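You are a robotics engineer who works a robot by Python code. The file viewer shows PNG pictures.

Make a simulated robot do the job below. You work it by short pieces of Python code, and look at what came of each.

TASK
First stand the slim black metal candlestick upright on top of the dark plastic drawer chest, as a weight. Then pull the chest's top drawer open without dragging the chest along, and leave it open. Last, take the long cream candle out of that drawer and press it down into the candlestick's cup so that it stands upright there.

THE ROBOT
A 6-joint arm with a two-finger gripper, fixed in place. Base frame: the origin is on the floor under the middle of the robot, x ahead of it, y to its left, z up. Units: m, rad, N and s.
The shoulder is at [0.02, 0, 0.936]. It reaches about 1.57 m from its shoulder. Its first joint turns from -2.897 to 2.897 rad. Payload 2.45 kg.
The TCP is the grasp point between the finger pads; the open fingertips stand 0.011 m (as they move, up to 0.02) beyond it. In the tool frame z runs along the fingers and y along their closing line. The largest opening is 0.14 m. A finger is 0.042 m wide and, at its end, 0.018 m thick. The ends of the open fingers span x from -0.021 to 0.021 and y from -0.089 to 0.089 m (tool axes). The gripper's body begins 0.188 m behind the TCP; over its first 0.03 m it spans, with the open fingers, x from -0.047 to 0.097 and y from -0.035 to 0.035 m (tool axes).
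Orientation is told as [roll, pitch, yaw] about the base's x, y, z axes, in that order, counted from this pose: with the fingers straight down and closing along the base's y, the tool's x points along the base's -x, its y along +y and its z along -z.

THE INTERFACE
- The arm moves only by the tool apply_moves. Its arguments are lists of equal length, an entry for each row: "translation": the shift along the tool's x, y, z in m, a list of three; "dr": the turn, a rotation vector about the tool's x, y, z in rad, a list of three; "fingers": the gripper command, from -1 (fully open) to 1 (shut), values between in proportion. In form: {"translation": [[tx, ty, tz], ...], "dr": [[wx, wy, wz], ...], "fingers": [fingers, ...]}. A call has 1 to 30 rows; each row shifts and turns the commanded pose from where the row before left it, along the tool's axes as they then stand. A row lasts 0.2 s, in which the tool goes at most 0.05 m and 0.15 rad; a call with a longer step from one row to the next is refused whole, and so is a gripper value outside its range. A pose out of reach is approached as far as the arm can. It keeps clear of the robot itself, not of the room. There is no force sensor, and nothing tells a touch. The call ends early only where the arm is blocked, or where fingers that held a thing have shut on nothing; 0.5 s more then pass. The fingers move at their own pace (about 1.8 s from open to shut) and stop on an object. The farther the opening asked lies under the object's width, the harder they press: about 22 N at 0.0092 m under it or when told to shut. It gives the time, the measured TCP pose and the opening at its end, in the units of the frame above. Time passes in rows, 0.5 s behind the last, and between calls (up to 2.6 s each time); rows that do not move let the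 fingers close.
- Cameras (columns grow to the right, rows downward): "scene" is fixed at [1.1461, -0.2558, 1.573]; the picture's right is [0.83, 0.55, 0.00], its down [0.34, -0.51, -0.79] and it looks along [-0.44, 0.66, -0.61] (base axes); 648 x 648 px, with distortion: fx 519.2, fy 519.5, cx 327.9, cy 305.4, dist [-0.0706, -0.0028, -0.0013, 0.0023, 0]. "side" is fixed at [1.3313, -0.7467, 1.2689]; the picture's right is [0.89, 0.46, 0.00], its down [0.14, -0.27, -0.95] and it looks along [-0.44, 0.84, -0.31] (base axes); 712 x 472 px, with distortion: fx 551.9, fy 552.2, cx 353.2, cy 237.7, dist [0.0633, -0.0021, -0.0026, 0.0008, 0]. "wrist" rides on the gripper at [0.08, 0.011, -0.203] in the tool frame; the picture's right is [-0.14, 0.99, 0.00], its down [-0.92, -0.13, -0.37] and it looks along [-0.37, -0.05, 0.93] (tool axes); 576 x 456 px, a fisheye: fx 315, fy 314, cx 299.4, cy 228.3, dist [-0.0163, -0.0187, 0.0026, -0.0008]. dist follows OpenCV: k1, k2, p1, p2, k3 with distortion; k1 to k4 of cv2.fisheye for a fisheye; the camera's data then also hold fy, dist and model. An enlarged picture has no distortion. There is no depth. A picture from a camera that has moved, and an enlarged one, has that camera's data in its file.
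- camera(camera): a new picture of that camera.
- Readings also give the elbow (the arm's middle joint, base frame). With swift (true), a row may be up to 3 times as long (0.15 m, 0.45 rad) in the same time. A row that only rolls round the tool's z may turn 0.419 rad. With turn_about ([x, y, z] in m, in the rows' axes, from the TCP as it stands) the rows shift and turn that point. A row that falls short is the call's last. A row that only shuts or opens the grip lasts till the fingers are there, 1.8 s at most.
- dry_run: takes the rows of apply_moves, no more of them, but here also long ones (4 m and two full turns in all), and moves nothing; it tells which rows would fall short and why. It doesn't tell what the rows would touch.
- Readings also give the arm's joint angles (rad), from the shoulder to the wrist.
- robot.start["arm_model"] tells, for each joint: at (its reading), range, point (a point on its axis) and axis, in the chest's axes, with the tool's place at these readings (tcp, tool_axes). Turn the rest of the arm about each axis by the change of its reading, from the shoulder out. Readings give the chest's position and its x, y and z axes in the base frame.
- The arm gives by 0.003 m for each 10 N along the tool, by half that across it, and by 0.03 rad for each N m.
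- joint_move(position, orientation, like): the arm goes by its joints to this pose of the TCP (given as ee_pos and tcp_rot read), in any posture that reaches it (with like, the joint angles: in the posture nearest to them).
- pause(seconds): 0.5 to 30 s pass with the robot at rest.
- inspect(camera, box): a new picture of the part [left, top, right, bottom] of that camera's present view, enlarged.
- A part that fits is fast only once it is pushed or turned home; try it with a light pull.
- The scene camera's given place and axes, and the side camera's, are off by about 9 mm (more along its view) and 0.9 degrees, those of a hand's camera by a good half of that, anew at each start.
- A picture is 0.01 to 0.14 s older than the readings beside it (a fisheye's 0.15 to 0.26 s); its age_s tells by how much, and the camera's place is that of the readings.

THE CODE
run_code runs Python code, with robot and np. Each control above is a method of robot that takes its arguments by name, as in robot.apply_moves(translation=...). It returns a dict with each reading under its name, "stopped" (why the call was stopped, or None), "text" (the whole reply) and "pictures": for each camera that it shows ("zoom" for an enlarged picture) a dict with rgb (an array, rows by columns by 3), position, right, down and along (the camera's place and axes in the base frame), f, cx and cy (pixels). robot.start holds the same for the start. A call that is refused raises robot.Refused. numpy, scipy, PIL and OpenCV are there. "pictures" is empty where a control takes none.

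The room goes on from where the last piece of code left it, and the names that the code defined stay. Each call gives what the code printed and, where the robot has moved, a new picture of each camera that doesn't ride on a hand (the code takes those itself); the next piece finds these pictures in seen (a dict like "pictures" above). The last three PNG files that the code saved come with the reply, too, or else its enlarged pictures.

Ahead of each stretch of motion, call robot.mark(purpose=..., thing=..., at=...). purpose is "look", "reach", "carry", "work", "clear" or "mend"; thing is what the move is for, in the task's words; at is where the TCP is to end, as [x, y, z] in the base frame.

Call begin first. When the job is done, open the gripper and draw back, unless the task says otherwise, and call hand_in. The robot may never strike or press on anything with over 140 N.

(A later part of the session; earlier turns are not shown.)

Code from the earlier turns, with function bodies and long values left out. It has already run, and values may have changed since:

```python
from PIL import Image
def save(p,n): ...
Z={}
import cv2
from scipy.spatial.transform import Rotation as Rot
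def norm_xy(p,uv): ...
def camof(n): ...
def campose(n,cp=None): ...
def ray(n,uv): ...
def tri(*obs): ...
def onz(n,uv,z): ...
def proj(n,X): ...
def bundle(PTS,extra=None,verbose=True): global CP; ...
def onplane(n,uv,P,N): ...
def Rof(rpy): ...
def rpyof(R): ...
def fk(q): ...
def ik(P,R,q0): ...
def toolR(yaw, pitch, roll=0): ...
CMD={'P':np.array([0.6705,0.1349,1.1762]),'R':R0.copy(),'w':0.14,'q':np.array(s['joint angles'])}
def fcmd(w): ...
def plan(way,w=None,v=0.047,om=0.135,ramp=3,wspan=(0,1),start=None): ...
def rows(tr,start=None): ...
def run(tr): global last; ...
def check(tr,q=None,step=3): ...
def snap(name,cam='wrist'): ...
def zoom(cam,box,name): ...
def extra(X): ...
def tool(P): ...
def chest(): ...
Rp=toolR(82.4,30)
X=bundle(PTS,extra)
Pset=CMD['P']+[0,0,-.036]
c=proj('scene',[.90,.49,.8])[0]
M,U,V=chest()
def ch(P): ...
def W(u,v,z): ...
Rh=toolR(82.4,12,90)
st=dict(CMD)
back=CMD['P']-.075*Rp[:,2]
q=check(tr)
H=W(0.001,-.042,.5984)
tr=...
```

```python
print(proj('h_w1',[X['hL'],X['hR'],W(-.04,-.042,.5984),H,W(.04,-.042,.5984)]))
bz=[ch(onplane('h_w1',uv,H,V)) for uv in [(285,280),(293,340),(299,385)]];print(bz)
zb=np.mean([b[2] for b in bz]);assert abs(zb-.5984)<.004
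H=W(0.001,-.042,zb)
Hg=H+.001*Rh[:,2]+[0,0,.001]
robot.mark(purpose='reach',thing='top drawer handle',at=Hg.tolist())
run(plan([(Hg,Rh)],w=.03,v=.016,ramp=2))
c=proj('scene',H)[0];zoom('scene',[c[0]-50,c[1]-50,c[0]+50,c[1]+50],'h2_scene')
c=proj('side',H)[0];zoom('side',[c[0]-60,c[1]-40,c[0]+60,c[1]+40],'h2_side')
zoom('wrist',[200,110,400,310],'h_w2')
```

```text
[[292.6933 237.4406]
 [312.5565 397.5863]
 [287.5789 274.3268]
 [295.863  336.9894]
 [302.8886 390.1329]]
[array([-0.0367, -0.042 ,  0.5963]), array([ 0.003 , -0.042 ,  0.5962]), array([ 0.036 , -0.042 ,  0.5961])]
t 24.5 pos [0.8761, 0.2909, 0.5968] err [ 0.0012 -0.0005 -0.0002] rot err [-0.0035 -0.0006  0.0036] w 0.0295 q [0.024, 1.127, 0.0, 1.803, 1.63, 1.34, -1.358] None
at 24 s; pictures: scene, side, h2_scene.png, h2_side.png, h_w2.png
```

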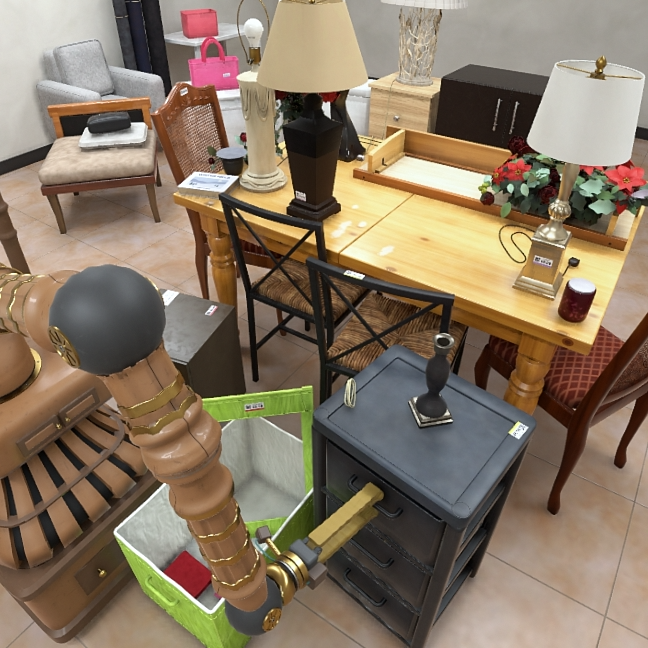

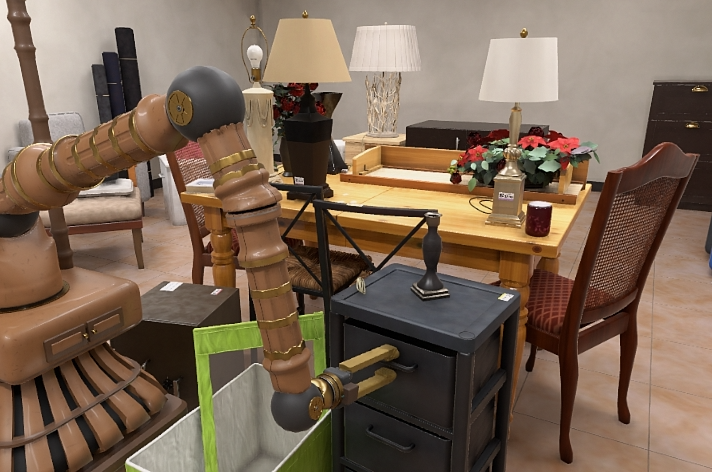

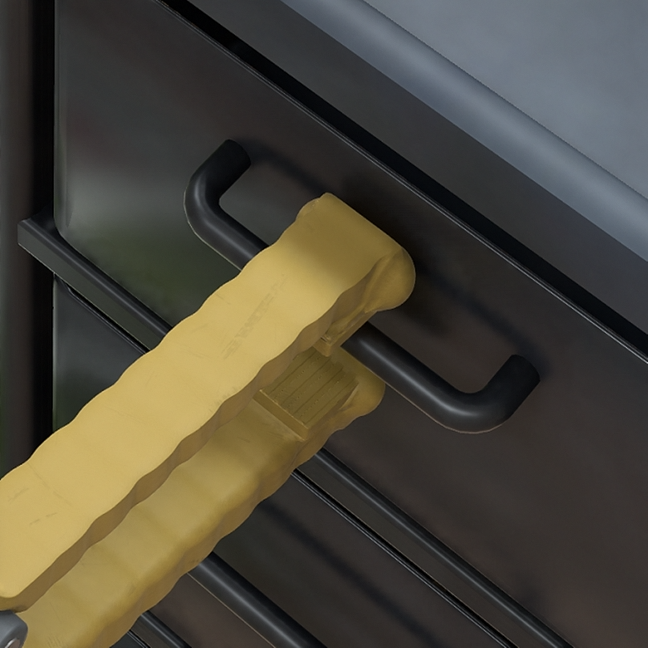

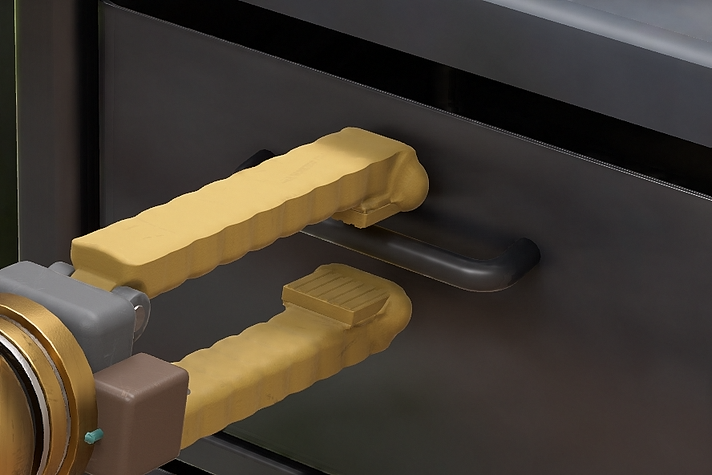

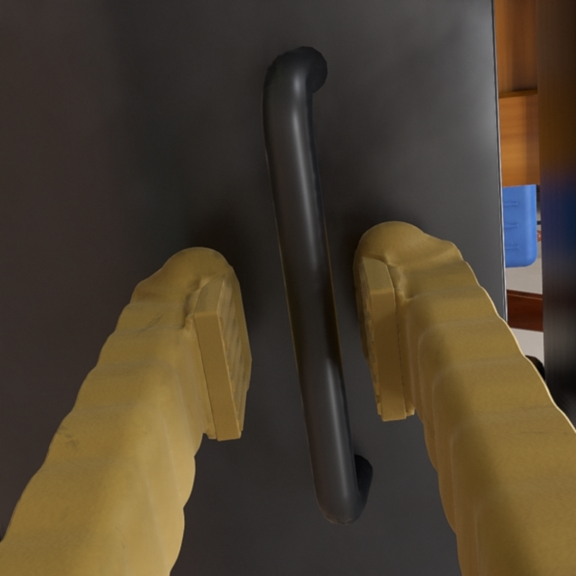

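```python
Hg=CMD['P']+[0,0,.001]+.001*V
run([(Hg,Rh,.018),(Hg,Rh,0.)])
robot.mark(purpose='work',thing='top drawer',at=(Hg-.2*V).tolist())
run(plan([(Hg-.035*V,Rh)],v=.007,ramp=2))
zoom('wrist',[200,110,400,310],'h_w3')
zoom('side',[300,180,540,400],'h3_side')
zoom('scene',[290,310,560,580],'h3_scene')
```

```text
t 25.3 pos [0.8766, 0.2916, 0.5991] err [ 0.0016 -0.0008  0.0011] rot err [-0.0035 -0.0006  0.0036] w 0.0084 q [0.023, 1.126, 0.0, 1.803, 1.632, 1.34, -1.354] None
t 27.0 pos [0.872, 0.2578, 0.5989] err [0.0016 0.0001 0.0009] rot err [-0.0039 -0.0035  0.0026] w 0.0084 q [0.065, 1.124, 0.0, 1.81, 1.592, 1.351, -1.361] None
at 27 s; pictures: scene, side, h_w3.png, h3_side.png, h3_scene.png
```

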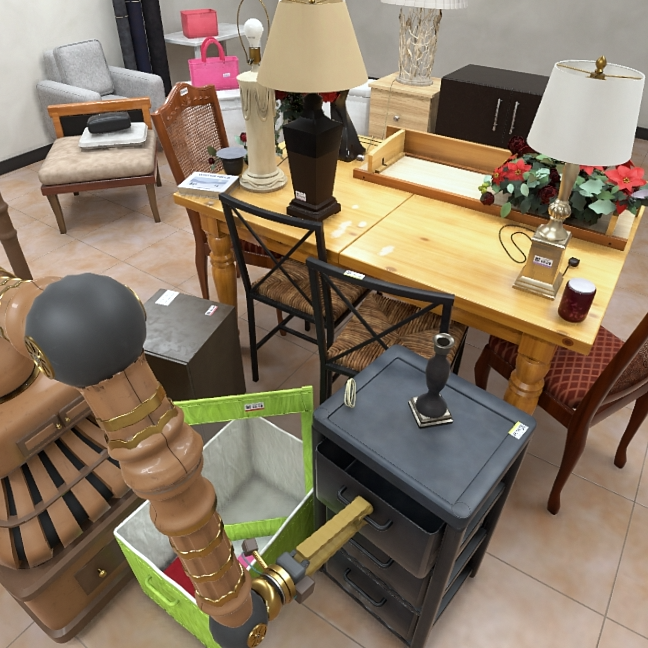

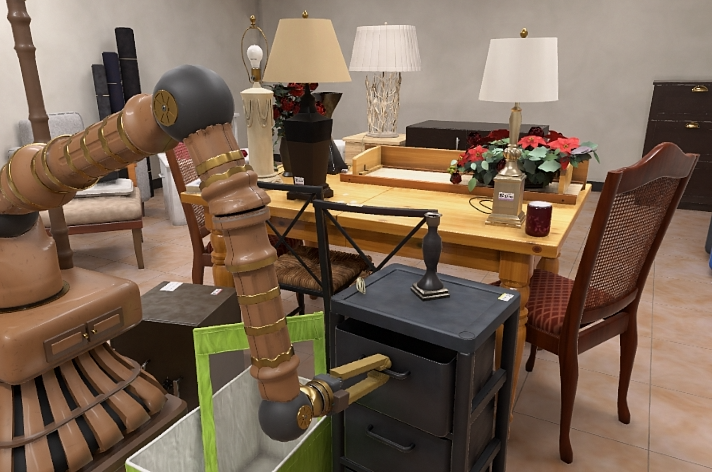

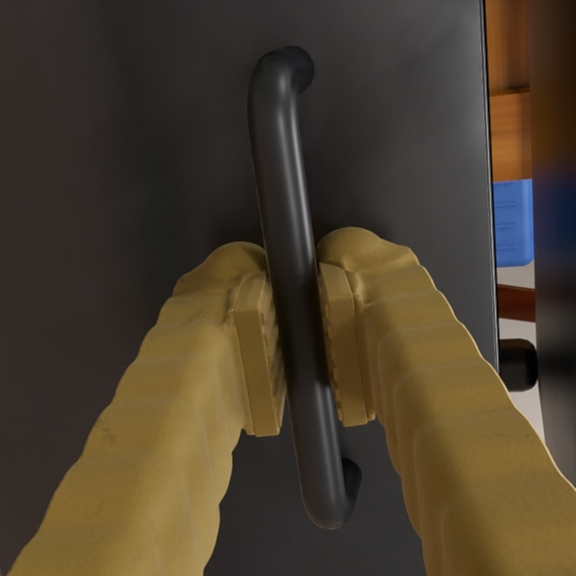

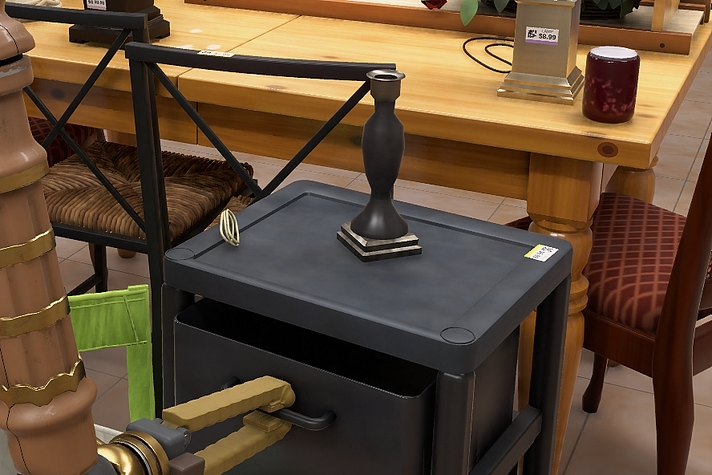

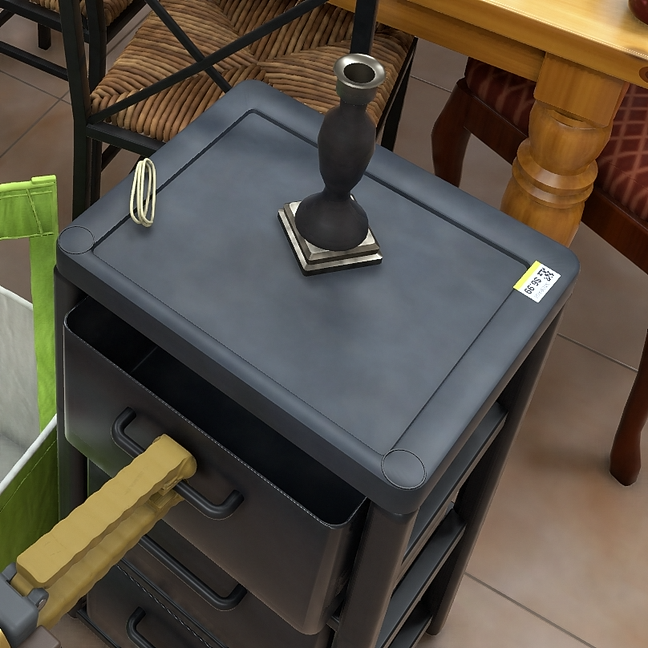

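```python
run(plan([(Hg-.15*V,Rh)],v=.012,ramp=3))
def shift(a,b,box):
    A=cv2.cvtColor(Z[a]['rgb'],cv2.COLOR_RGB2GRAY).astype(np.float32)[box[1]:box[3],box[0]:box[2]];B=cv2.cvtColor(Z[b]['rgb'],cv2.COLOR_RGB2GRAY).astype(np.float32)[box[1]:box[3],box[0]:box[2]]
    return cv2.phaseCorrelate(A,B)
zoom('wrist',[200,110,400,310],'h_w4')
zoom('side',[300,180,540,400],'h4_side')
zoom('scene',[290,310,560,580],'h4_scene')
print(shift('h1_scene','h4_scene',(490,235,586,331)))
zoom('scene',[260,420,470,630],'d4_scene')
```

```text
t 29.9 pos [0.857, 0.144, 0.6007] err [0.0019 0.0003 0.0027] rot err [-0.0036 -0.0015  0.0046] w 0.008 q [0.206, 1.124, 0.0, 1.808, 1.452, 1.381, -1.36] None
((-0.00894314809936958, -0.015161093350485544), 1.000295609080543)
at 30 s; pictures: scene, side, h4_side.png, h4_scene.png, d4_scene.png
```

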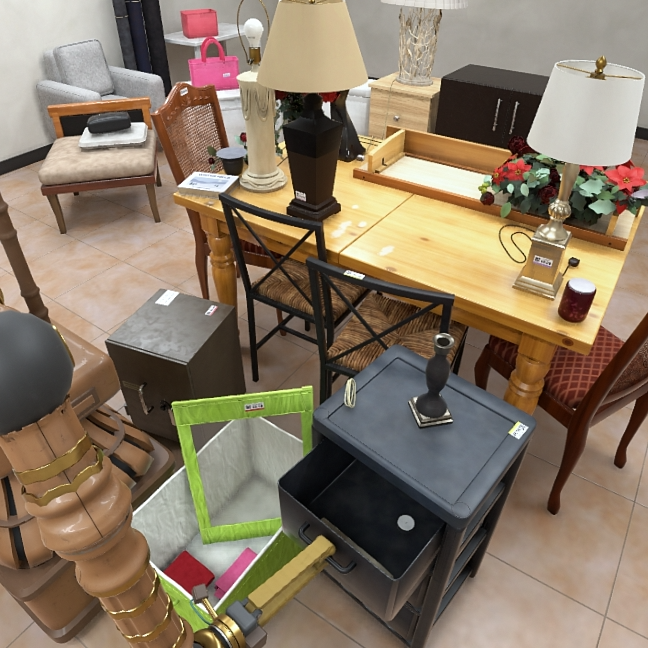

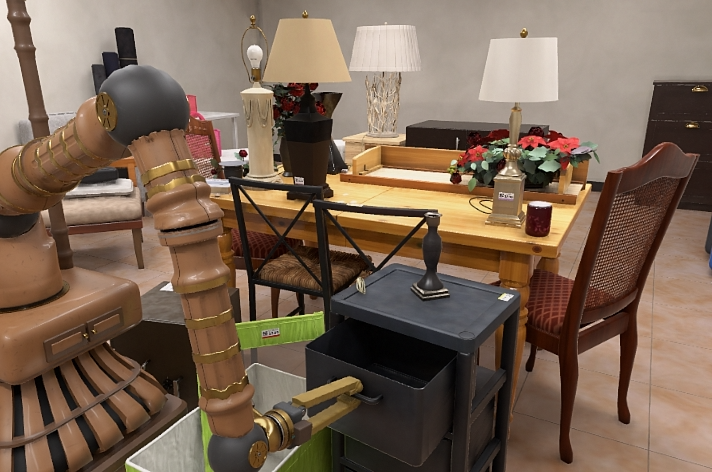

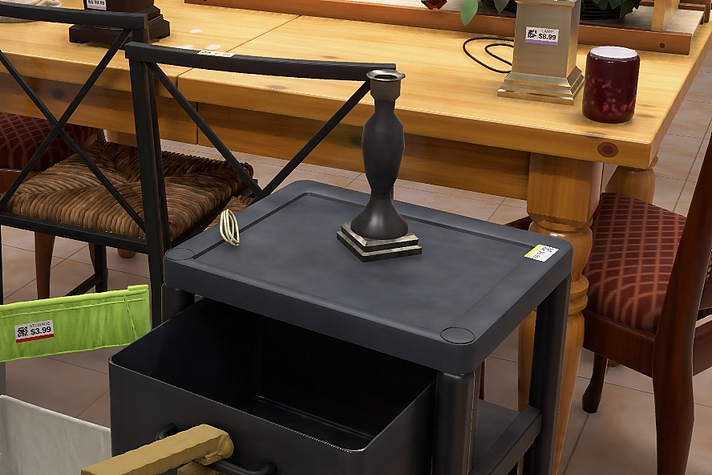

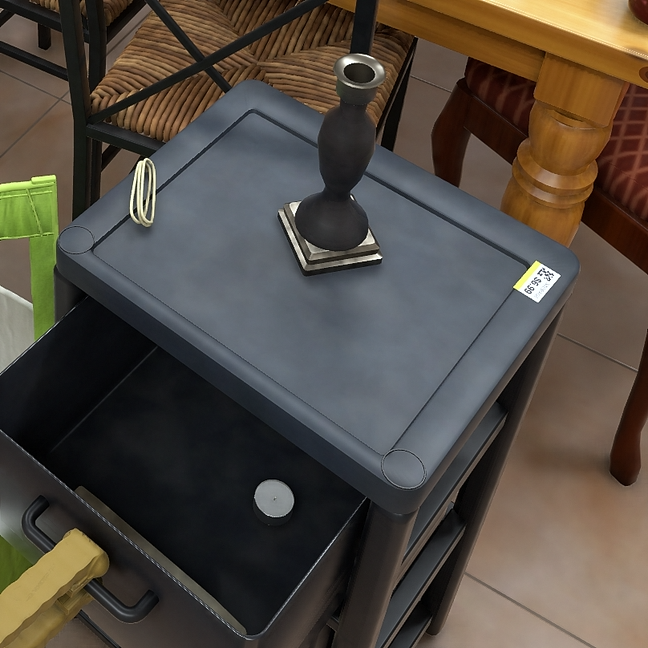

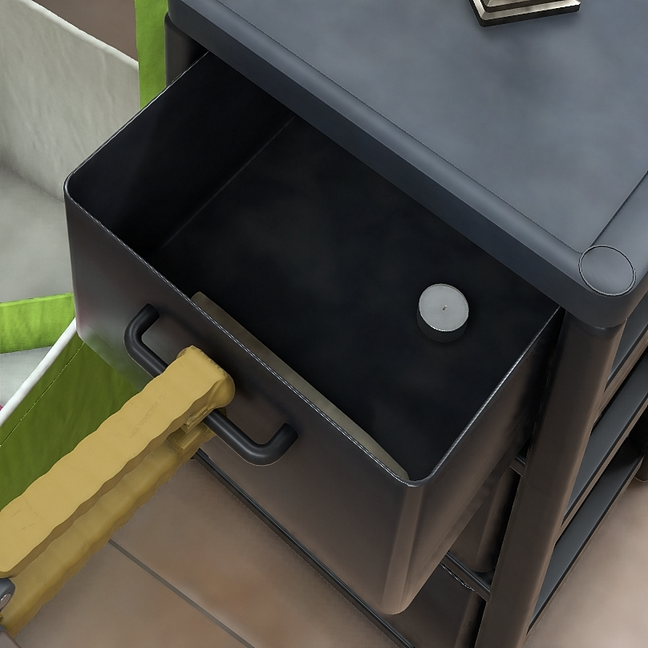

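```python
print('rim FL',ch(tri(('d4_scene',(66,186)),('h4_side',(110,359)))[0]),'rim FR',ch(tri(('d4_scene',(415,485)),('h4_side',(357,451)))[0]))
print('bottom',ch(onplane('d4_scene',(330,568),W(0,-.163,0),V)))
for z in (.48,.49,.5):
    print(z,ch(onz('d4_scene',(230,180),z)),[ch(onz('d4_scene',uv,z+.015)) for uv in [(200,291),(310,382),(405,470)]],ch(onz('d4_scene',(443,308),z+.016)))
print('back of drawer',ch(onplane('h3_side',(519,340),W(.153,0,0),U)))
zoom('scene',[305,490,415,600],'cd_scene')
save(Z['h_w4'],'h_w4.png')
```

```text
rim FL [-0.1466 -0.1571  0.6476] rim FR [ 0.1478 -0.1582  0.6465]
bottom [ 0.0997 -0.163   0.4639]
0.48 [-0.139  0.007  0.48 ] [array([-0.0864, -0.0873,  0.495 ]), array([ 0.0191, -0.0864,  0.495 ]), array([ 0.106 , -0.0907,  0.495 ])] [0.0579 0.0231 0.496 ]
0.49 [-0.1347  0.0019  0.49  ] [array([-0.0825, -0.0916,  0.505 ]), array([ 0.022 , -0.0907,  0.505 ]), array([ 0.1081, -0.095 ,  0.505 ])] [0.0605 0.0178 0.506 ]
0.5 [-0.1303 -0.0032  0.5   ] [array([-0.0786, -0.0959,  0.515 ]), array([ 0.025, -0.095,  0.515]), array([ 0.1103, -0.0993,  0.515 ])] [0.0631 0.0124 0.516 ]
back of drawer [0.153  0.2334 0.5894]
at 30 s; pictures: cd_scene.png, h_w4.png
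```

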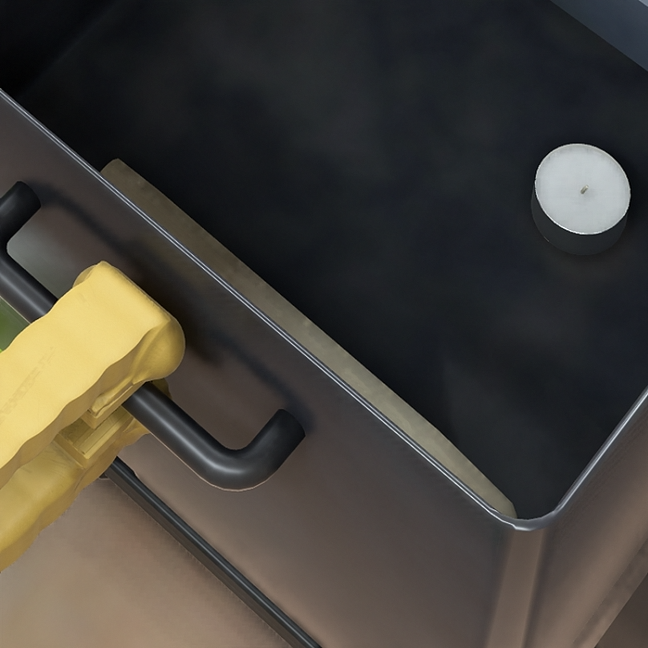

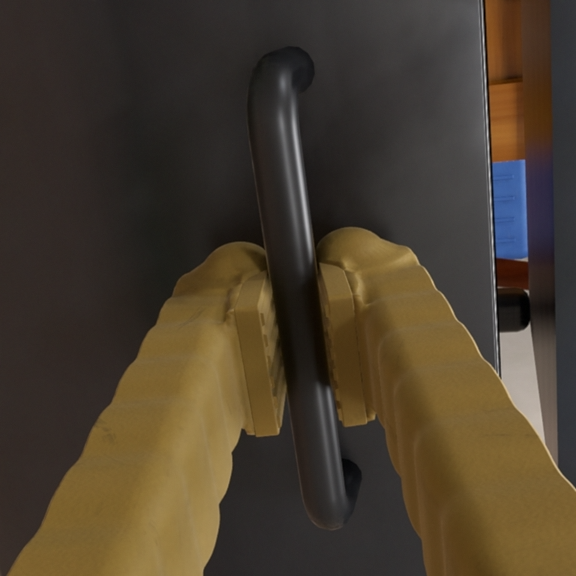

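```python
robot.mark(purpose='work',thing='top drawer',at=(Hg-.188*V).tolist())
run(plan([(Hg-.188*V,Rh)],v=.007,ramp=2))
zoom('wrist',[200,110,400,310],'h_w5')
zoom('scene',[290,310,560,580],'h5_scene')
print(shift('h1_scene','h5_scene',(490,235,586,331)),shift('h_w4','h_w5',(220,20,348,148)))
zoom('scene',[250,430,460,640],'d5_scene')
c=proj('side',CMD['P'])[0];zoom('side',[c[0]-60,c[1]-40,c[0]+60,c[1]+40],'h5_side')
Rt=Rot.from_rotvec([-0.0035,-0.0006,0.0036]).as_matrix()@Rh;Pt=np.array([0.8761,0.2909,0.5968])
for o in [[('h2_side',(352,311)),('h2_scene',(305,428))],[('h2_side',(388,292)),('h2_scene',(356,383))],[('h2_side',(283,287)),('h_w2',(239,437))]]:
    p,e=tri(*o);print(Rt.T@(p-Pt),e)
```

```text
t 32.0 pos [0.8518, 0.1053, 0.5992] err [ 0.0017 -0.0008  0.0012] rot err [-0.0036 -0.0015  0.0046] w 0.008 q [0.253, 1.126, 0.0, 1.799, 1.405, 1.391, -1.356] None
((-0.0028477449043080583, -0.007579478684149876), 0.996598684009061) ((0.028505543303360525, 0.03492874667184509), 0.9960986459627748)
[-0.0134 -0.0172 -0.0264] [0.0003 0.0003]
[-0.0145 -0.0159 -0.0007] [0.0001 0.0001]
[ 0.001  -0.0089 -0.0547] [0.0037 0.0037]
at 32 s; pictures: scene, side, h5_scene.png, d5_scene.png, h5_side.png
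```

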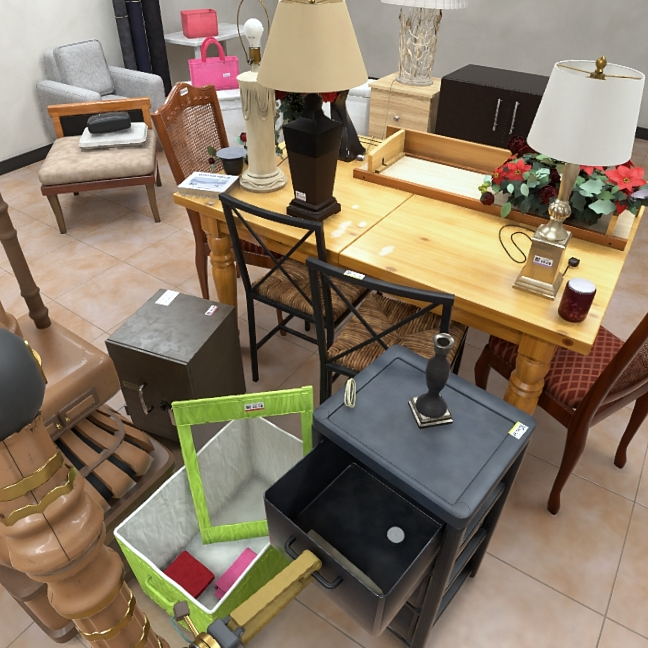

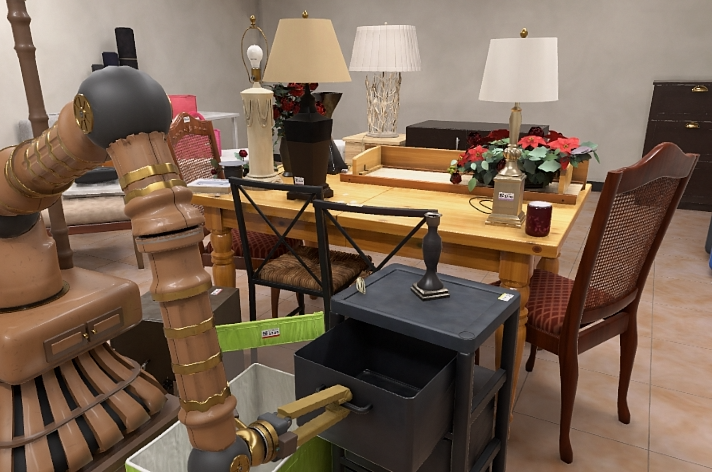

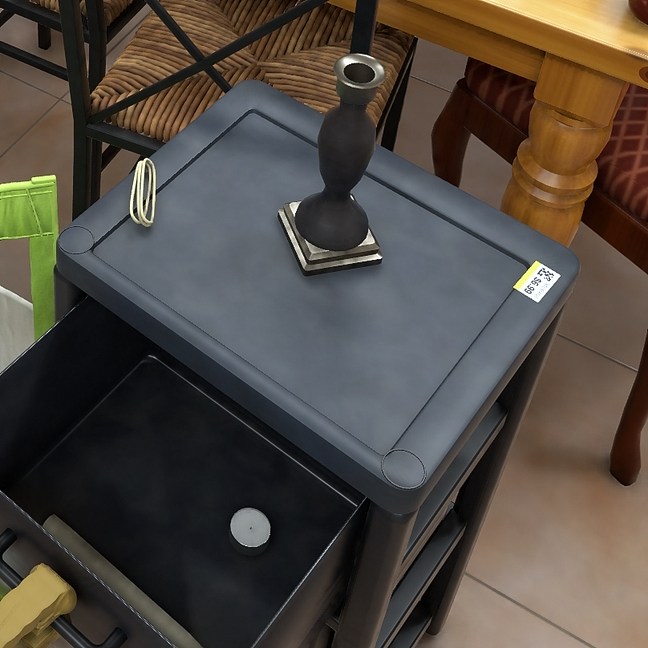

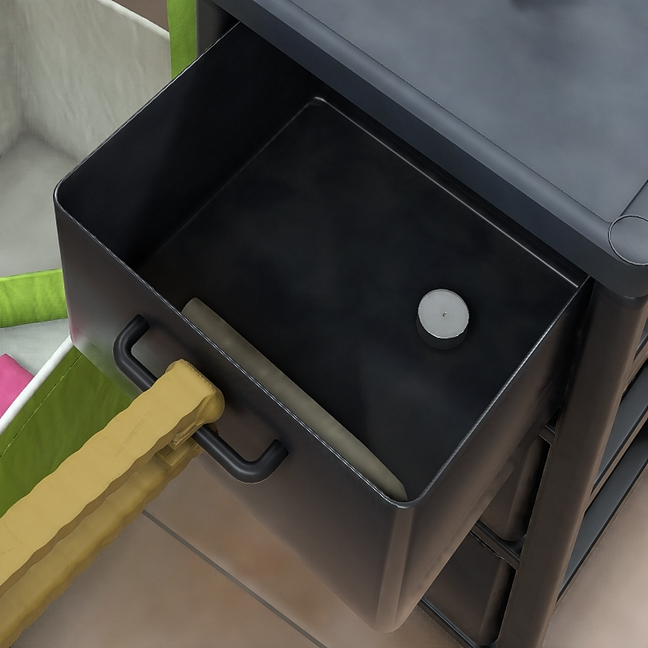

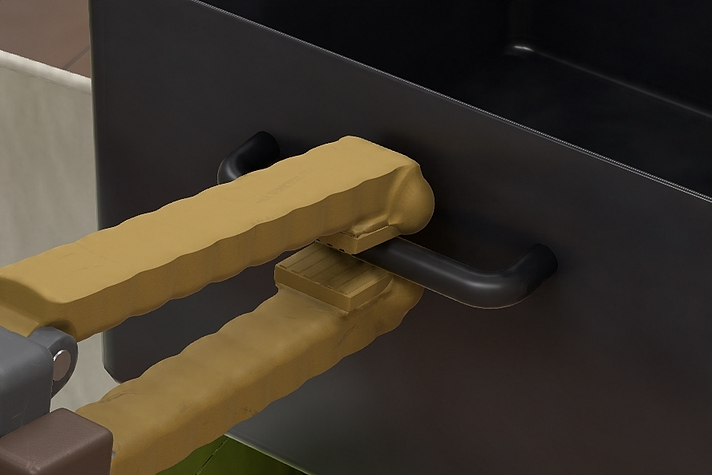

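```python
print([ch(onz('d5_scene',uv,.478)) for uv in [(187,310),(290,398),(380,480)]])
print('floor corner',ch(tri(('d5_scene',(319,99)),('h5_side',(520,49)))[0]))
Rd=toolR(82.4,90,90)
st=dict(CMD);st['w']=.04
back=CMD['P']-.036*Rh[:,2]
tr1=[(CMD['P'],Rh,.04)]+plan([(back,Rh)],v=.03,ramp=1,start=st)
st2=dict(P=back,R=Rh,w=.04)
tr2=plan([(W(0,-.262,.68),toolR(82.4,36,90)),(W(.005,-.17,.715),toolR(82.4,75,90)),(W(.005,-.13,.66),Rd),(W(.005,-.125,.58),Rd)],w=.055,v=.045,ramp=2,start=st2)
check(tr1+tr2)
d=robot.dry_run(**rows(tr1+tr2))['text'];print(d);assert 'every row' in d
robot.mark(purpose='clear',thing='top drawer handle',at=back.tolist())
run(tr1)
robot.mark(purpose='reach',thing='long cream candle',at=W(.005,-.125,.485).tolist())
run(tr2)
zoom('wrist',[150,20,450,320],'c_w1')
zoom('scene',[270,450,440,620],'c1_scene')
c=proj('side',CMD['P'])[0];zoom('side',[c[0]-90,c[1]-80,c[0]+90,c[1]+40],'c1_side')
```

```text
[array([-0.0911, -0.1311,  0.478 ]), array([ 0.0086, -0.1295,  0.478 ]), array([ 0.0905, -0.1308,  0.478 ])]
floor corner [-0.1403  0.0835  0.468 ]
0 [0.8501 0.1061 0.598 ] [ 0.25  1.13  0.    1.8   1.41  1.39 -1.36] 0.0000 beige 0.88 white 0.82
3 [0.8452 0.0712 0.6173] [ 0.29  1.08  0.    1.82  1.35  1.35 -1.33] 0.0000 beige 0.88 white 0.86
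6 [0.8446 0.0725 0.6802] [ 0.23  0.85  0.    1.9   1.22  1.03 -1.11] 0.0000 beige 0.88 white 0.86
9 [0.8532 0.1156 0.7076] [ 0.06  0.71  0.    1.9   0.92  0.71 -0.7 ] 0.0000 beige 0.87 white 0.81
12 [0.864  0.1788 0.7051] [-0.16  0.7   0.    1.82  0.26  0.6   0.07] 0.0000 beige 0.81 white 0.75
15 [0.8677 0.2074 0.5975] [-0.24  0.84  0.    1.77  0.    0.53  0.37] 0.0000 beige 0.78 white 0.72
16 [0.8677 0.2076 0.58  ] [-0.24  0.86  0.    1.77  0.    0.51  0.37] 0.0000 beige 0.78 white 0.72
every row is in reach
t 33.6 pos [0.8456, 0.07, 0.6041] err [ 0.0001 -0.0012 -0.0014] rot err [-0.0036 -0.0015  0.0026] w 0.0405 q [0.297, 1.121, 0.0, 1.798, 1.363, 1.401, -1.349] None
t 36.8 pos [0.867, 0.2073, 0.5811] err [-0.0007 -0.0003  0.0011] rot err [-0.0048  0.0017 -0.0024] w 0.0544 q [-0.241, 0.859, 0.0, 1.77, -0.003, 0.517, 0.379] None
at 37 s; pictures: scene, side, c_w1.png, c1_scene.png, c1_side.png
```

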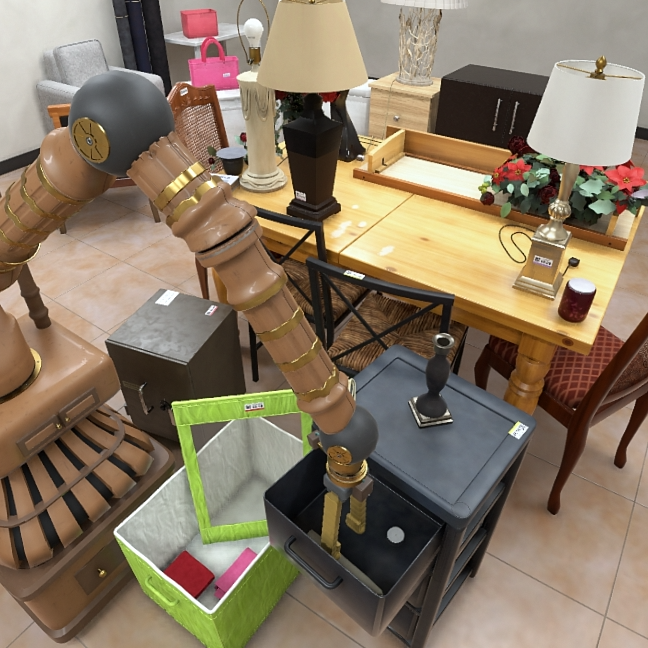

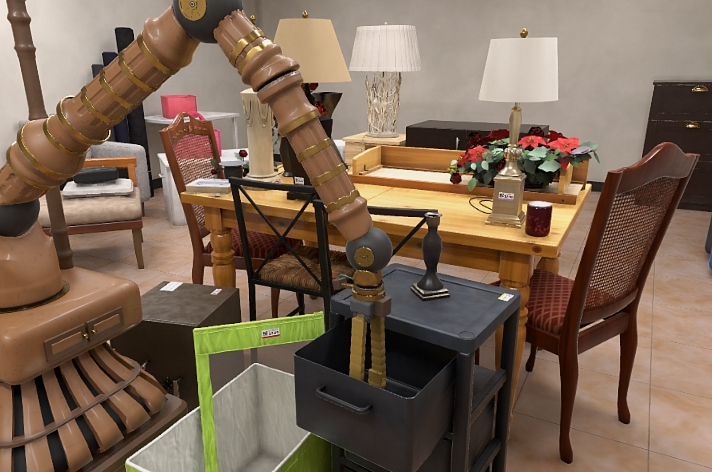

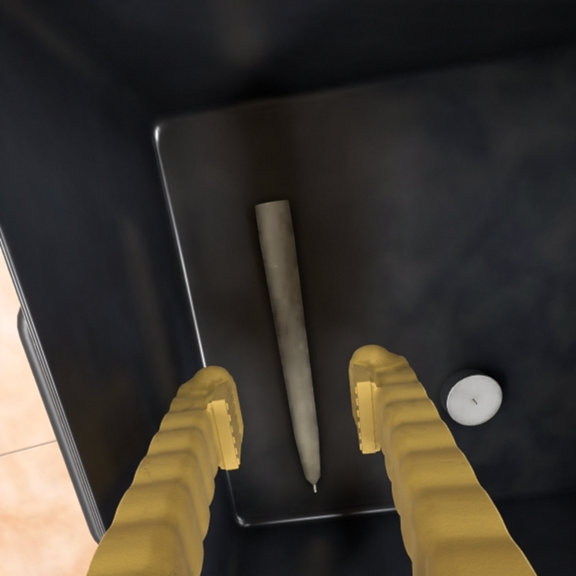

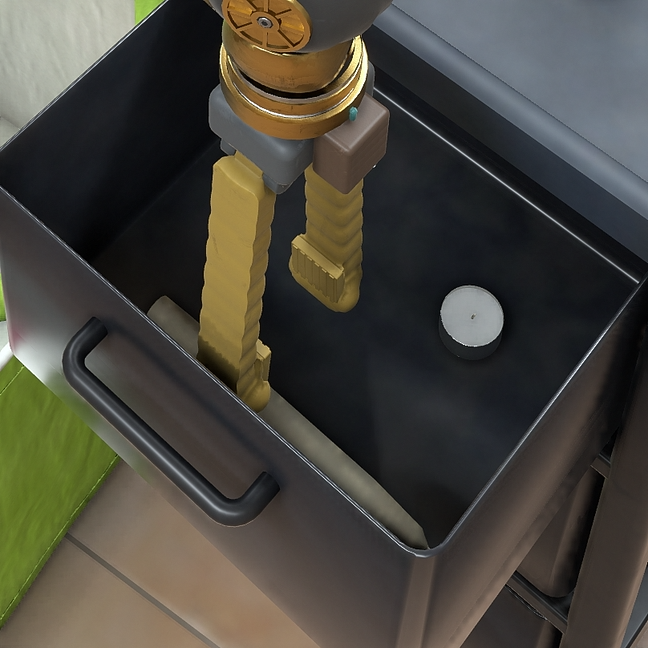

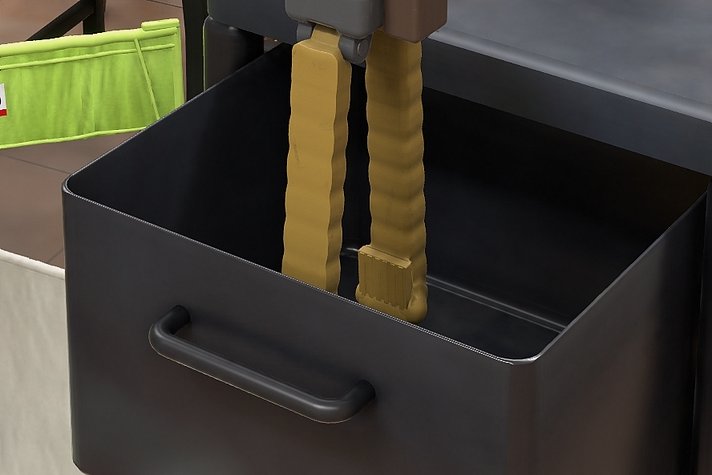

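```python
p,e=tri(('c_w1',(474,400)),('c1_scene',(473,317)));print('tea wick',ch(p),e)
print('tea dia',np.linalg.norm(onz('c1_scene',(440,314),p[2])-onz('c1_scene',(504,318),p[2])))
p,e=tri(('c_w1',(314,485)),('c1_scene',(425,545)));print('tip',ch(p),e)
im=Z['c_w1']['rgb'].astype(float).mean(2)
for v in (207,230,260,290,320,350,380,410,440,470):
    row=im[v,245:335];th=(np.median(np.r_[row[:5],row[-5:]])+row.max())/2*.8
    ii=np.where(row>th)[0]+245
    a=onz('c_w1',(ii[0]-.5,v),.478);b=onz('c_w1',(ii[-1]+.5,v),.478);print(v,ii[0],ii[-1],ch((a+b)/2),(b-a)@V)
for o in [[('c1_side',(406,268)),('c1_scene',(337,278)),('c_w1',(362,453))],[('c1_side',(407,308)),('c1_scene',(335,303))]]:
    p,e=tri(*o);print(tool(p),e)
zoom('wrist',[235,110,395,280],'c_w1b')
c=proj('side',CMD['P']+.03*V)[0];zoom('side',[c[0]-60,c[1]-40,c[0]+60,c[1]+40],'c1b_side')
c=proj('scene',CMD['P'])[0];zoom('scene',[c[0]-54,c[1]-54,c[0]+54,c[1]+54],'c1b_scene')
```

```text
tea wick [ 0.0535 -0.0044  0.4755] [0.0005 0.0005]
tea dia 0.0383986370523849
tip [ 0.1095 -0.1253  0.471 ] [0.0011 0.0011]
207 256 286 [-0.0893 -0.1275  0.478 ] 0.018630464170980538
230 260 287 [-0.0763 -0.128   0.478 ] 0.017119193148938654
260 265 292 [-0.0586 -0.1275  0.478 ] 0.017513358955909008
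290 270 298 [-0.0399 -0.1266  0.478 ] 0.018565750797592984
320 276 303 [-0.0204 -0.1257  0.478 ] 0.018357615864901904
350 281 307 [ 0.0001 -0.1255  0.478 ] 0.01814037088730842
380 287 311 [ 0.0216 -0.1248  0.478 ] 0.017222595611722725
410 292 314 [ 0.0441 -0.1249  0.478 ] 0.01625816481683846
440 296 318 [ 0.0678 -0.1249  0.478 ] 0.01669368922661765
470 304 319 [ 0.0929 -0.1246  0.478 ] 0.011932224954087798
[-0.0145  0.0261 -0.0223] [0.0002 0.0004 0.0006]
[-0.0148  0.026   0.0033] [0.0006 0.0006]
at 37 s; pictures: c_w1b.png, c1b_side.png, c1b_scene.png
```

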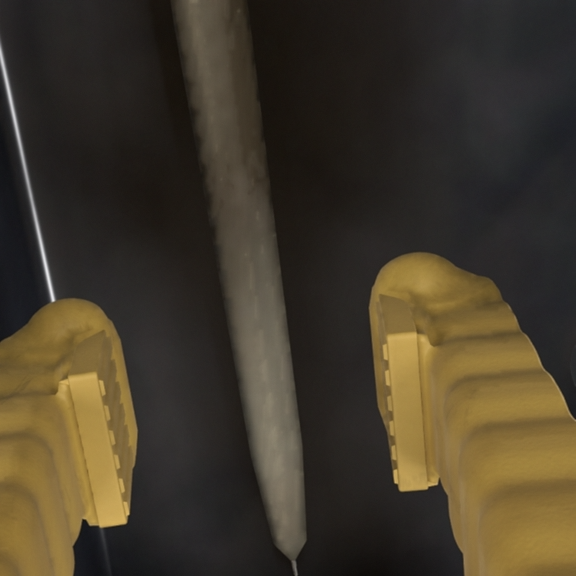

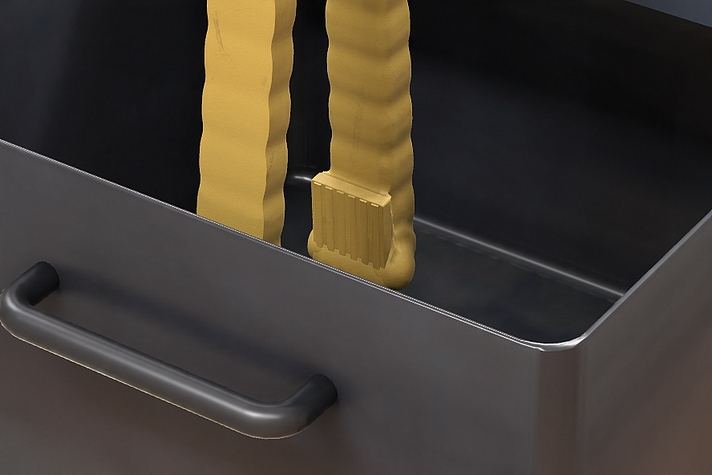

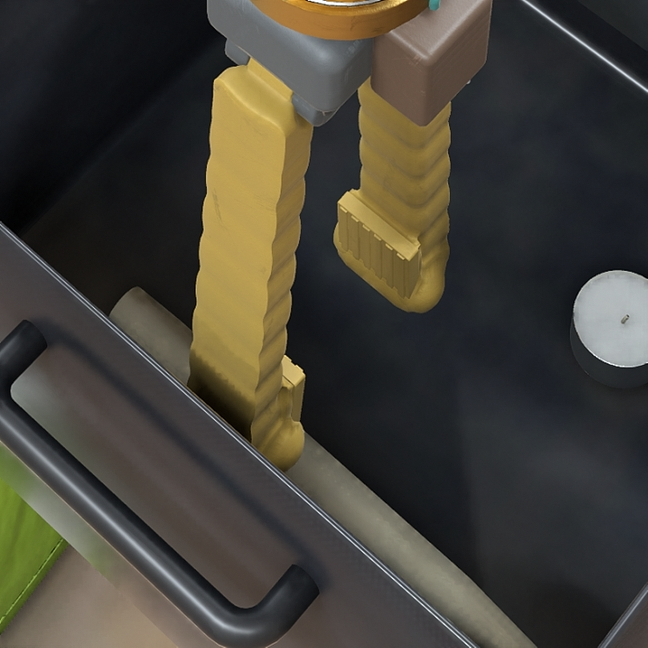

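```python
Rd=toolR(83.3,90,90)
robot.mark(purpose='reach',thing='long cream candle',at=W(-.012,-.126,.48).tolist())
run(plan([(W(-.011,-.126,.54),Rd),(W(-.012,-.126,.492),Rd)],w=.042,v=.025,ramp=2))
zoom('wrist',[150,20,450,320],'c_w2')
c=proj(snap('w7') and 'w7',W(.0535,-.0044,.4755))[0];zoom('wrist',[c[0]-48,c[1]-48,c[0]+48,c[1]+48],'tl_w2')
c=proj('scene',W(.0535,-.0044,.4755))[0];zoom('scene',[c[0]-88,c[1]-40,c[0]+20,c[1]+68],'c2_scene')
save(Z['c_w2'],'c_w2.png')
```

```text
t 38.5 pos [0.8511, 0.2075, 0.4935] err [ 0.0004 -0.0014  0.0015] rot err [ 0.0018 -0.0022  0.0029] w 0.0417 q [-0.244, 0.955, 0.0, 1.789, 0.003, 0.394, 0.356] None
at 38 s; pictures: scene, side, tl_w2.png, c2_scene.png, c_w2.png
```

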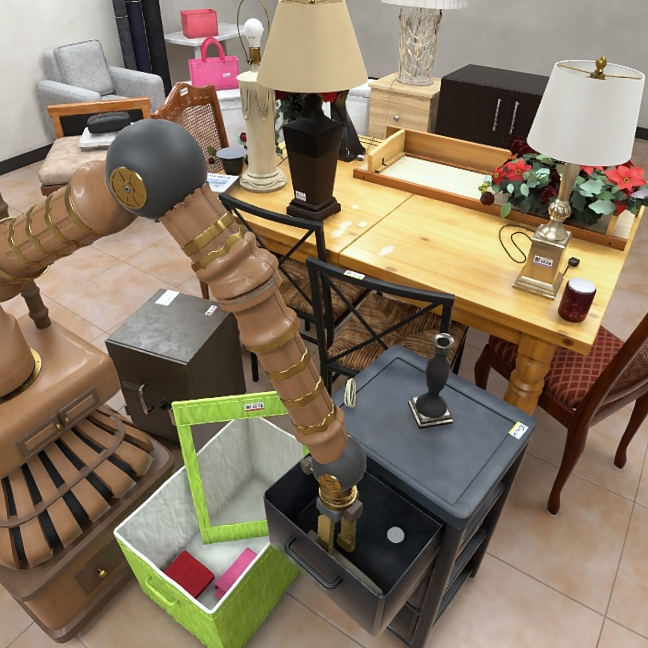

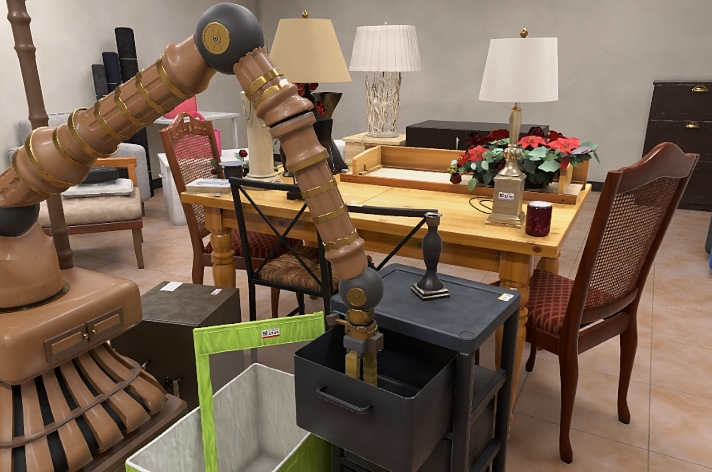

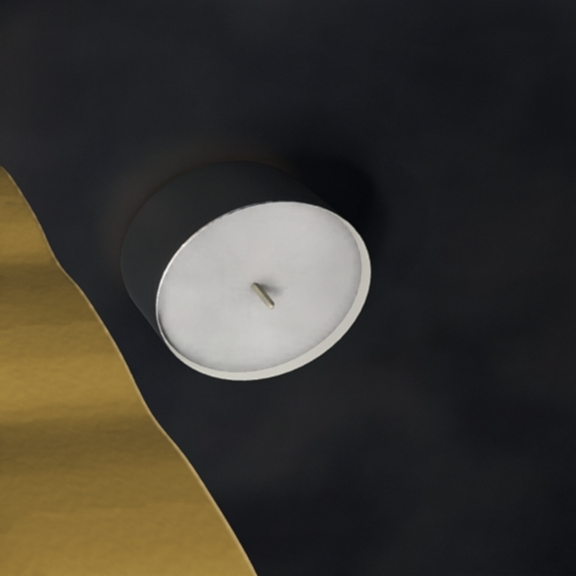

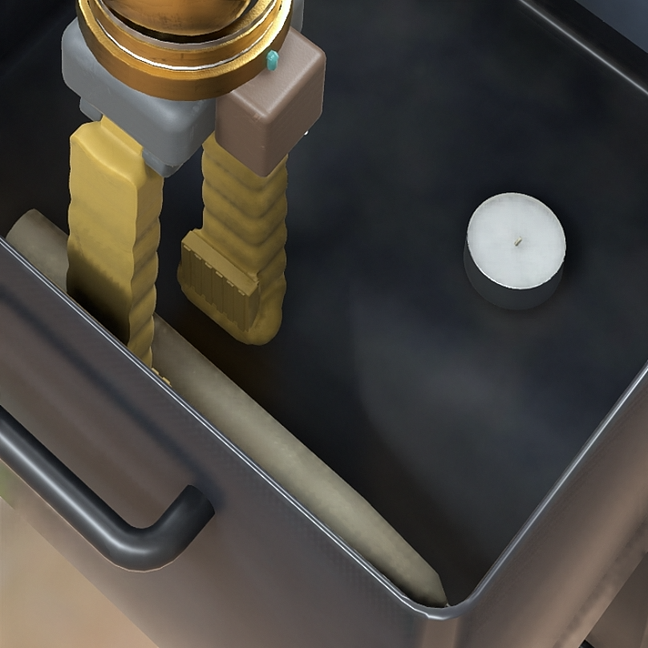

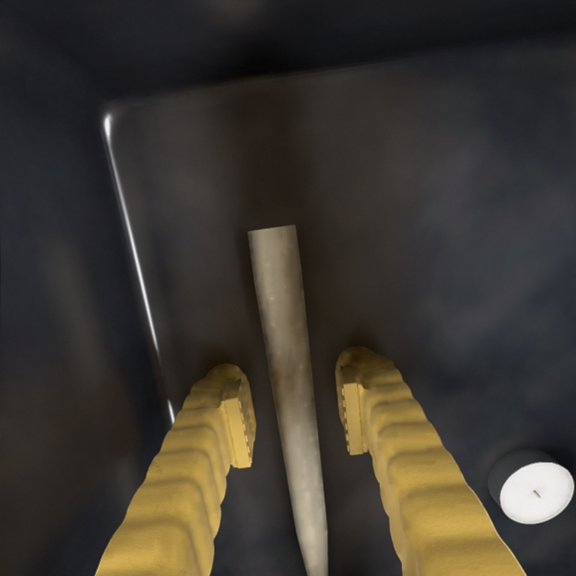

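```python
p,e=tri(('tl_w2',(255,286)),('c2_scene',(516,245)));print('wick root',ch(p),tool(p),e)
p,e=tri(('tl_w2',(264,291)),('c2_scene',(516.5,241)));print('rim centre',ch(p),tool(p),e);tl=p
print('wrist only',ch(tri(('tl_w2',(263,296)),('c_w1',(474.5,400.5)))[0]))
p,e=tri(('c_w2',(350,455)),('c2_scene',(249,294)));print('pad corner',tool(p),e)
def overlay(n,curves,out,gain=1):
    im=np.clip(Z[n]['rgb'].astype(float)*gain,0,255).astype(np.uint8).copy()
    for C in curves:
        for uv in proj(n,np.array(C)): cv2.circle(im,(int(round(uv[0])),int(round(uv[1]))),1,(255,0,0),-1)
    Image.fromarray(im).save(out)
def circ(c,r,n=40): a=np.linspace(0,2*np.pi,n,endpoint=False);return np.array(c)+r*np.c_[np.cos(a),np.sin(a),0*a]
overlay('tl_w2',[circ(tl,.0192),circ(tl-[0,0,.016],.0192)],'o1.png',3)
overlay('c2_scene',[circ(tl,.0192),circ(tl-[0,0,.016],.0192)],'o2.png',3)
for l,r_ in [((248.5,232),(296,225)),((272,380),(312,375)),((291,500),(325,496))]:
    a=onz('c_w2',l,.471);b=onz('c_w2',r_,.471);print(ch((a+b)/2),tool((a+b)/2),np.linalg.norm(a-b))
```

```text
wick root [ 0.0546 -0.0071  0.4798] [-0.0682  0.1189  0.0141] [0.001 0.001]
rim centre [ 0.0543 -0.0067  0.482 ] [-0.068   0.1194  0.0119] [0.0011 0.0011]
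wrist only [ 0.0473 -0.011   0.4933]
pad corner [-0.0147  0.0214 -0.0229] [0.0006 0.0006]
[-0.0899 -0.1283  0.471 ] [0.0785 0.0005 0.0223] 0.021423956153816606
[-0.02   -0.1273  0.471 ] [0.0086 0.0002 0.0225] 0.020300096891871063
[ 0.0512 -0.1263  0.471 ] [-0.0626 -0.0002  0.0226] 0.019238683981886433
at 38 s; pictures: o1.png, o2.png
```

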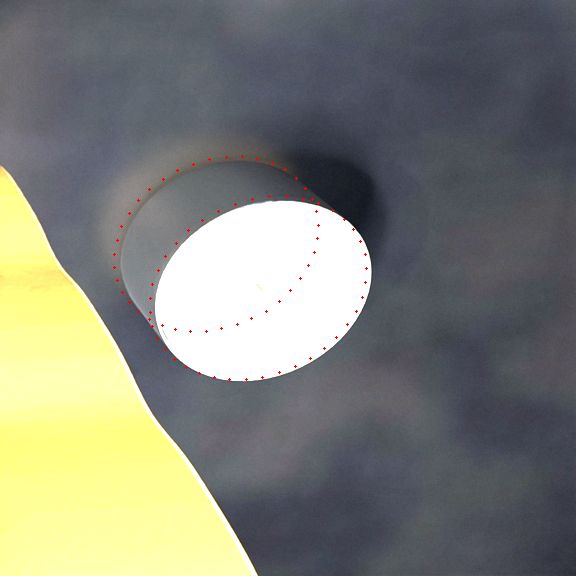

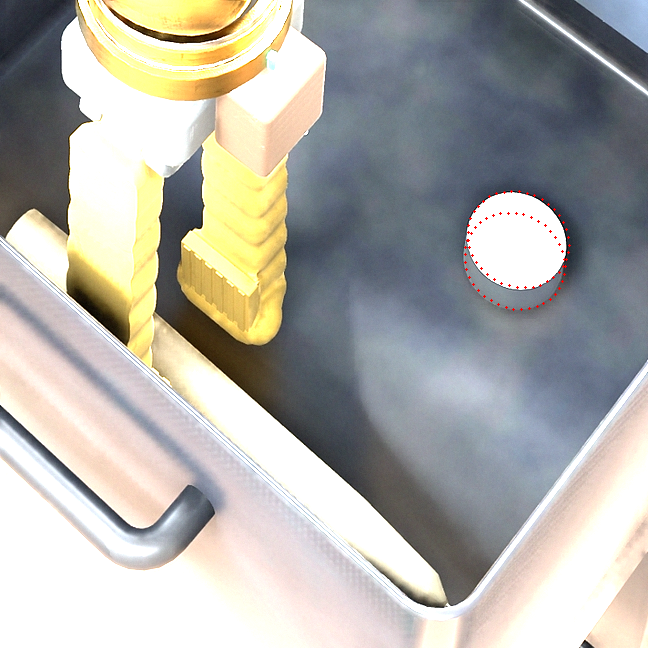

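```python
def sph(n,c,r,k=24):
    o,_=campose(n);d=c-o;d/=np.linalg.norm(d);a=np.cross(d,[0,0,1]);a/=np.linalg.norm(a);b=np.cross(d,a);t=np.linspace(0,2*np.pi,k,endpoint=False)
    return c+r*(np.outer(np.cos(t),a)+np.outer(np.sin(t),b))
P1=np.array([0.867,0.2073,0.5811]);R1=toolR(82.4,90,90)
p,e=tri(('c1b_scene',(419,287)),('c1b_side',(393,268)));print('ball',R1.T@(p-P1),e)
p2,e=tri(('c1b_scene',(408,262)),('c1b_side',(385,208)));print('pad top',R1.T@(p2-P1),e)
p2,e=tri(('c1b_scene',(406,296)),('c1b_side',(385,269)));print('pad low',R1.T@(p2-P1),e)
overlay('c1b_scene',[sph('c1b_scene',p,.009)],'o1.png');overlay('c1b_side',[sph('c1b_side',p,.009)],'o2.png')
Image.open('o1.png').crop((310,170,480,340)).resize((680,680),Image.LANCZOS).save('o1.png')
Image.open('o2.png').crop((280,150,450,320)).resize((680,680),Image.LANCZOS).save('o2.png')
print(fk(last['joint angles'])[0],Rot.from_matrix(fk(last['joint angles'])[1]@Rd.T).as_rotvec())
```

```text
ball [-0.0134  0.0347  0.0094] [0.0003 0.0003]
pad top [-0.0153  0.0248 -0.0223] [0.0007 0.0007]
pad low [-0.0135  0.0278  0.0061] [0.0008 0.0008]
[0.8522 0.2077 0.4921] [ 0.002  -0.0033  0.0023]
at 38 s; pictures: o1.png, o2.png
```

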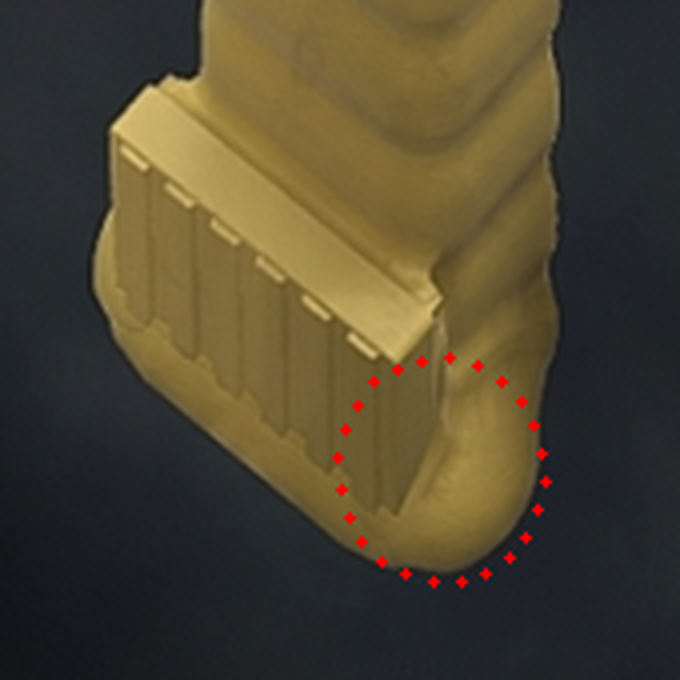

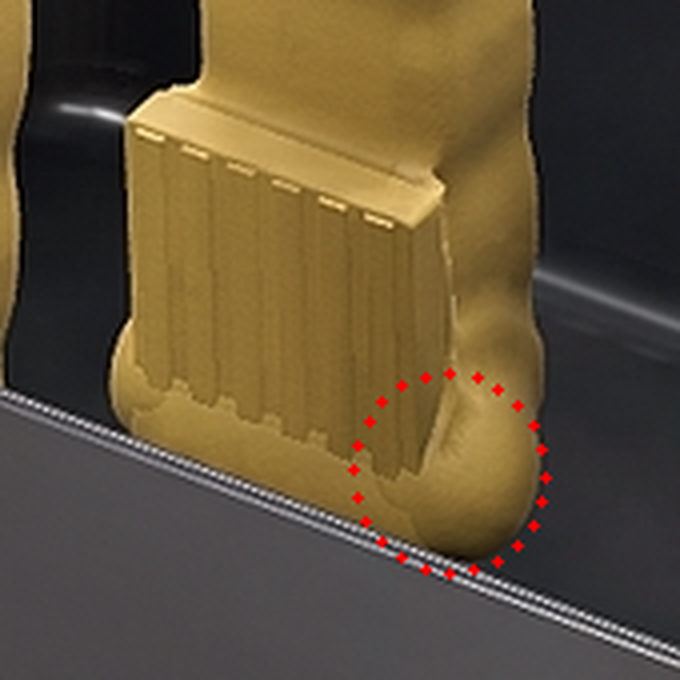

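```python
Gc=W(-.012,-.126,.4825)
robot.mark(purpose='reach',thing='long cream candle',at=Gc.tolist())
run(plan([(Gc,Rd)],w=.032,v=.005,ramp=1)+[(Gc,Rd,.024),(Gc,Rd,.016),(Gc,Rd,0.)])
print(fk(last['joint angles'])[0])
zoom('wrist',[150,20,450,320],'c_w3')
zoom('wrist',[235,130,375,290],'c_w3b')
zoom('scene',[c[0]-88,c[1]-40,c[0]+20,c[1]+68],'c3_scene')
```

```text
t 40.9 pos [0.8513, 0.2092, 0.4846] err [0.0006 0.0003 0.0021] rot err [ 0.0011  0.0009 -0.0001] w 0.0205 q [-0.248, 0.965, 0.0, 1.784, 0.0, 0.393, 0.363] None
[0.8513 0.2106 0.4849]
at 41 s; pictures: scene, side, c_w3.png, c_w3b.png, c3_scene.png
```

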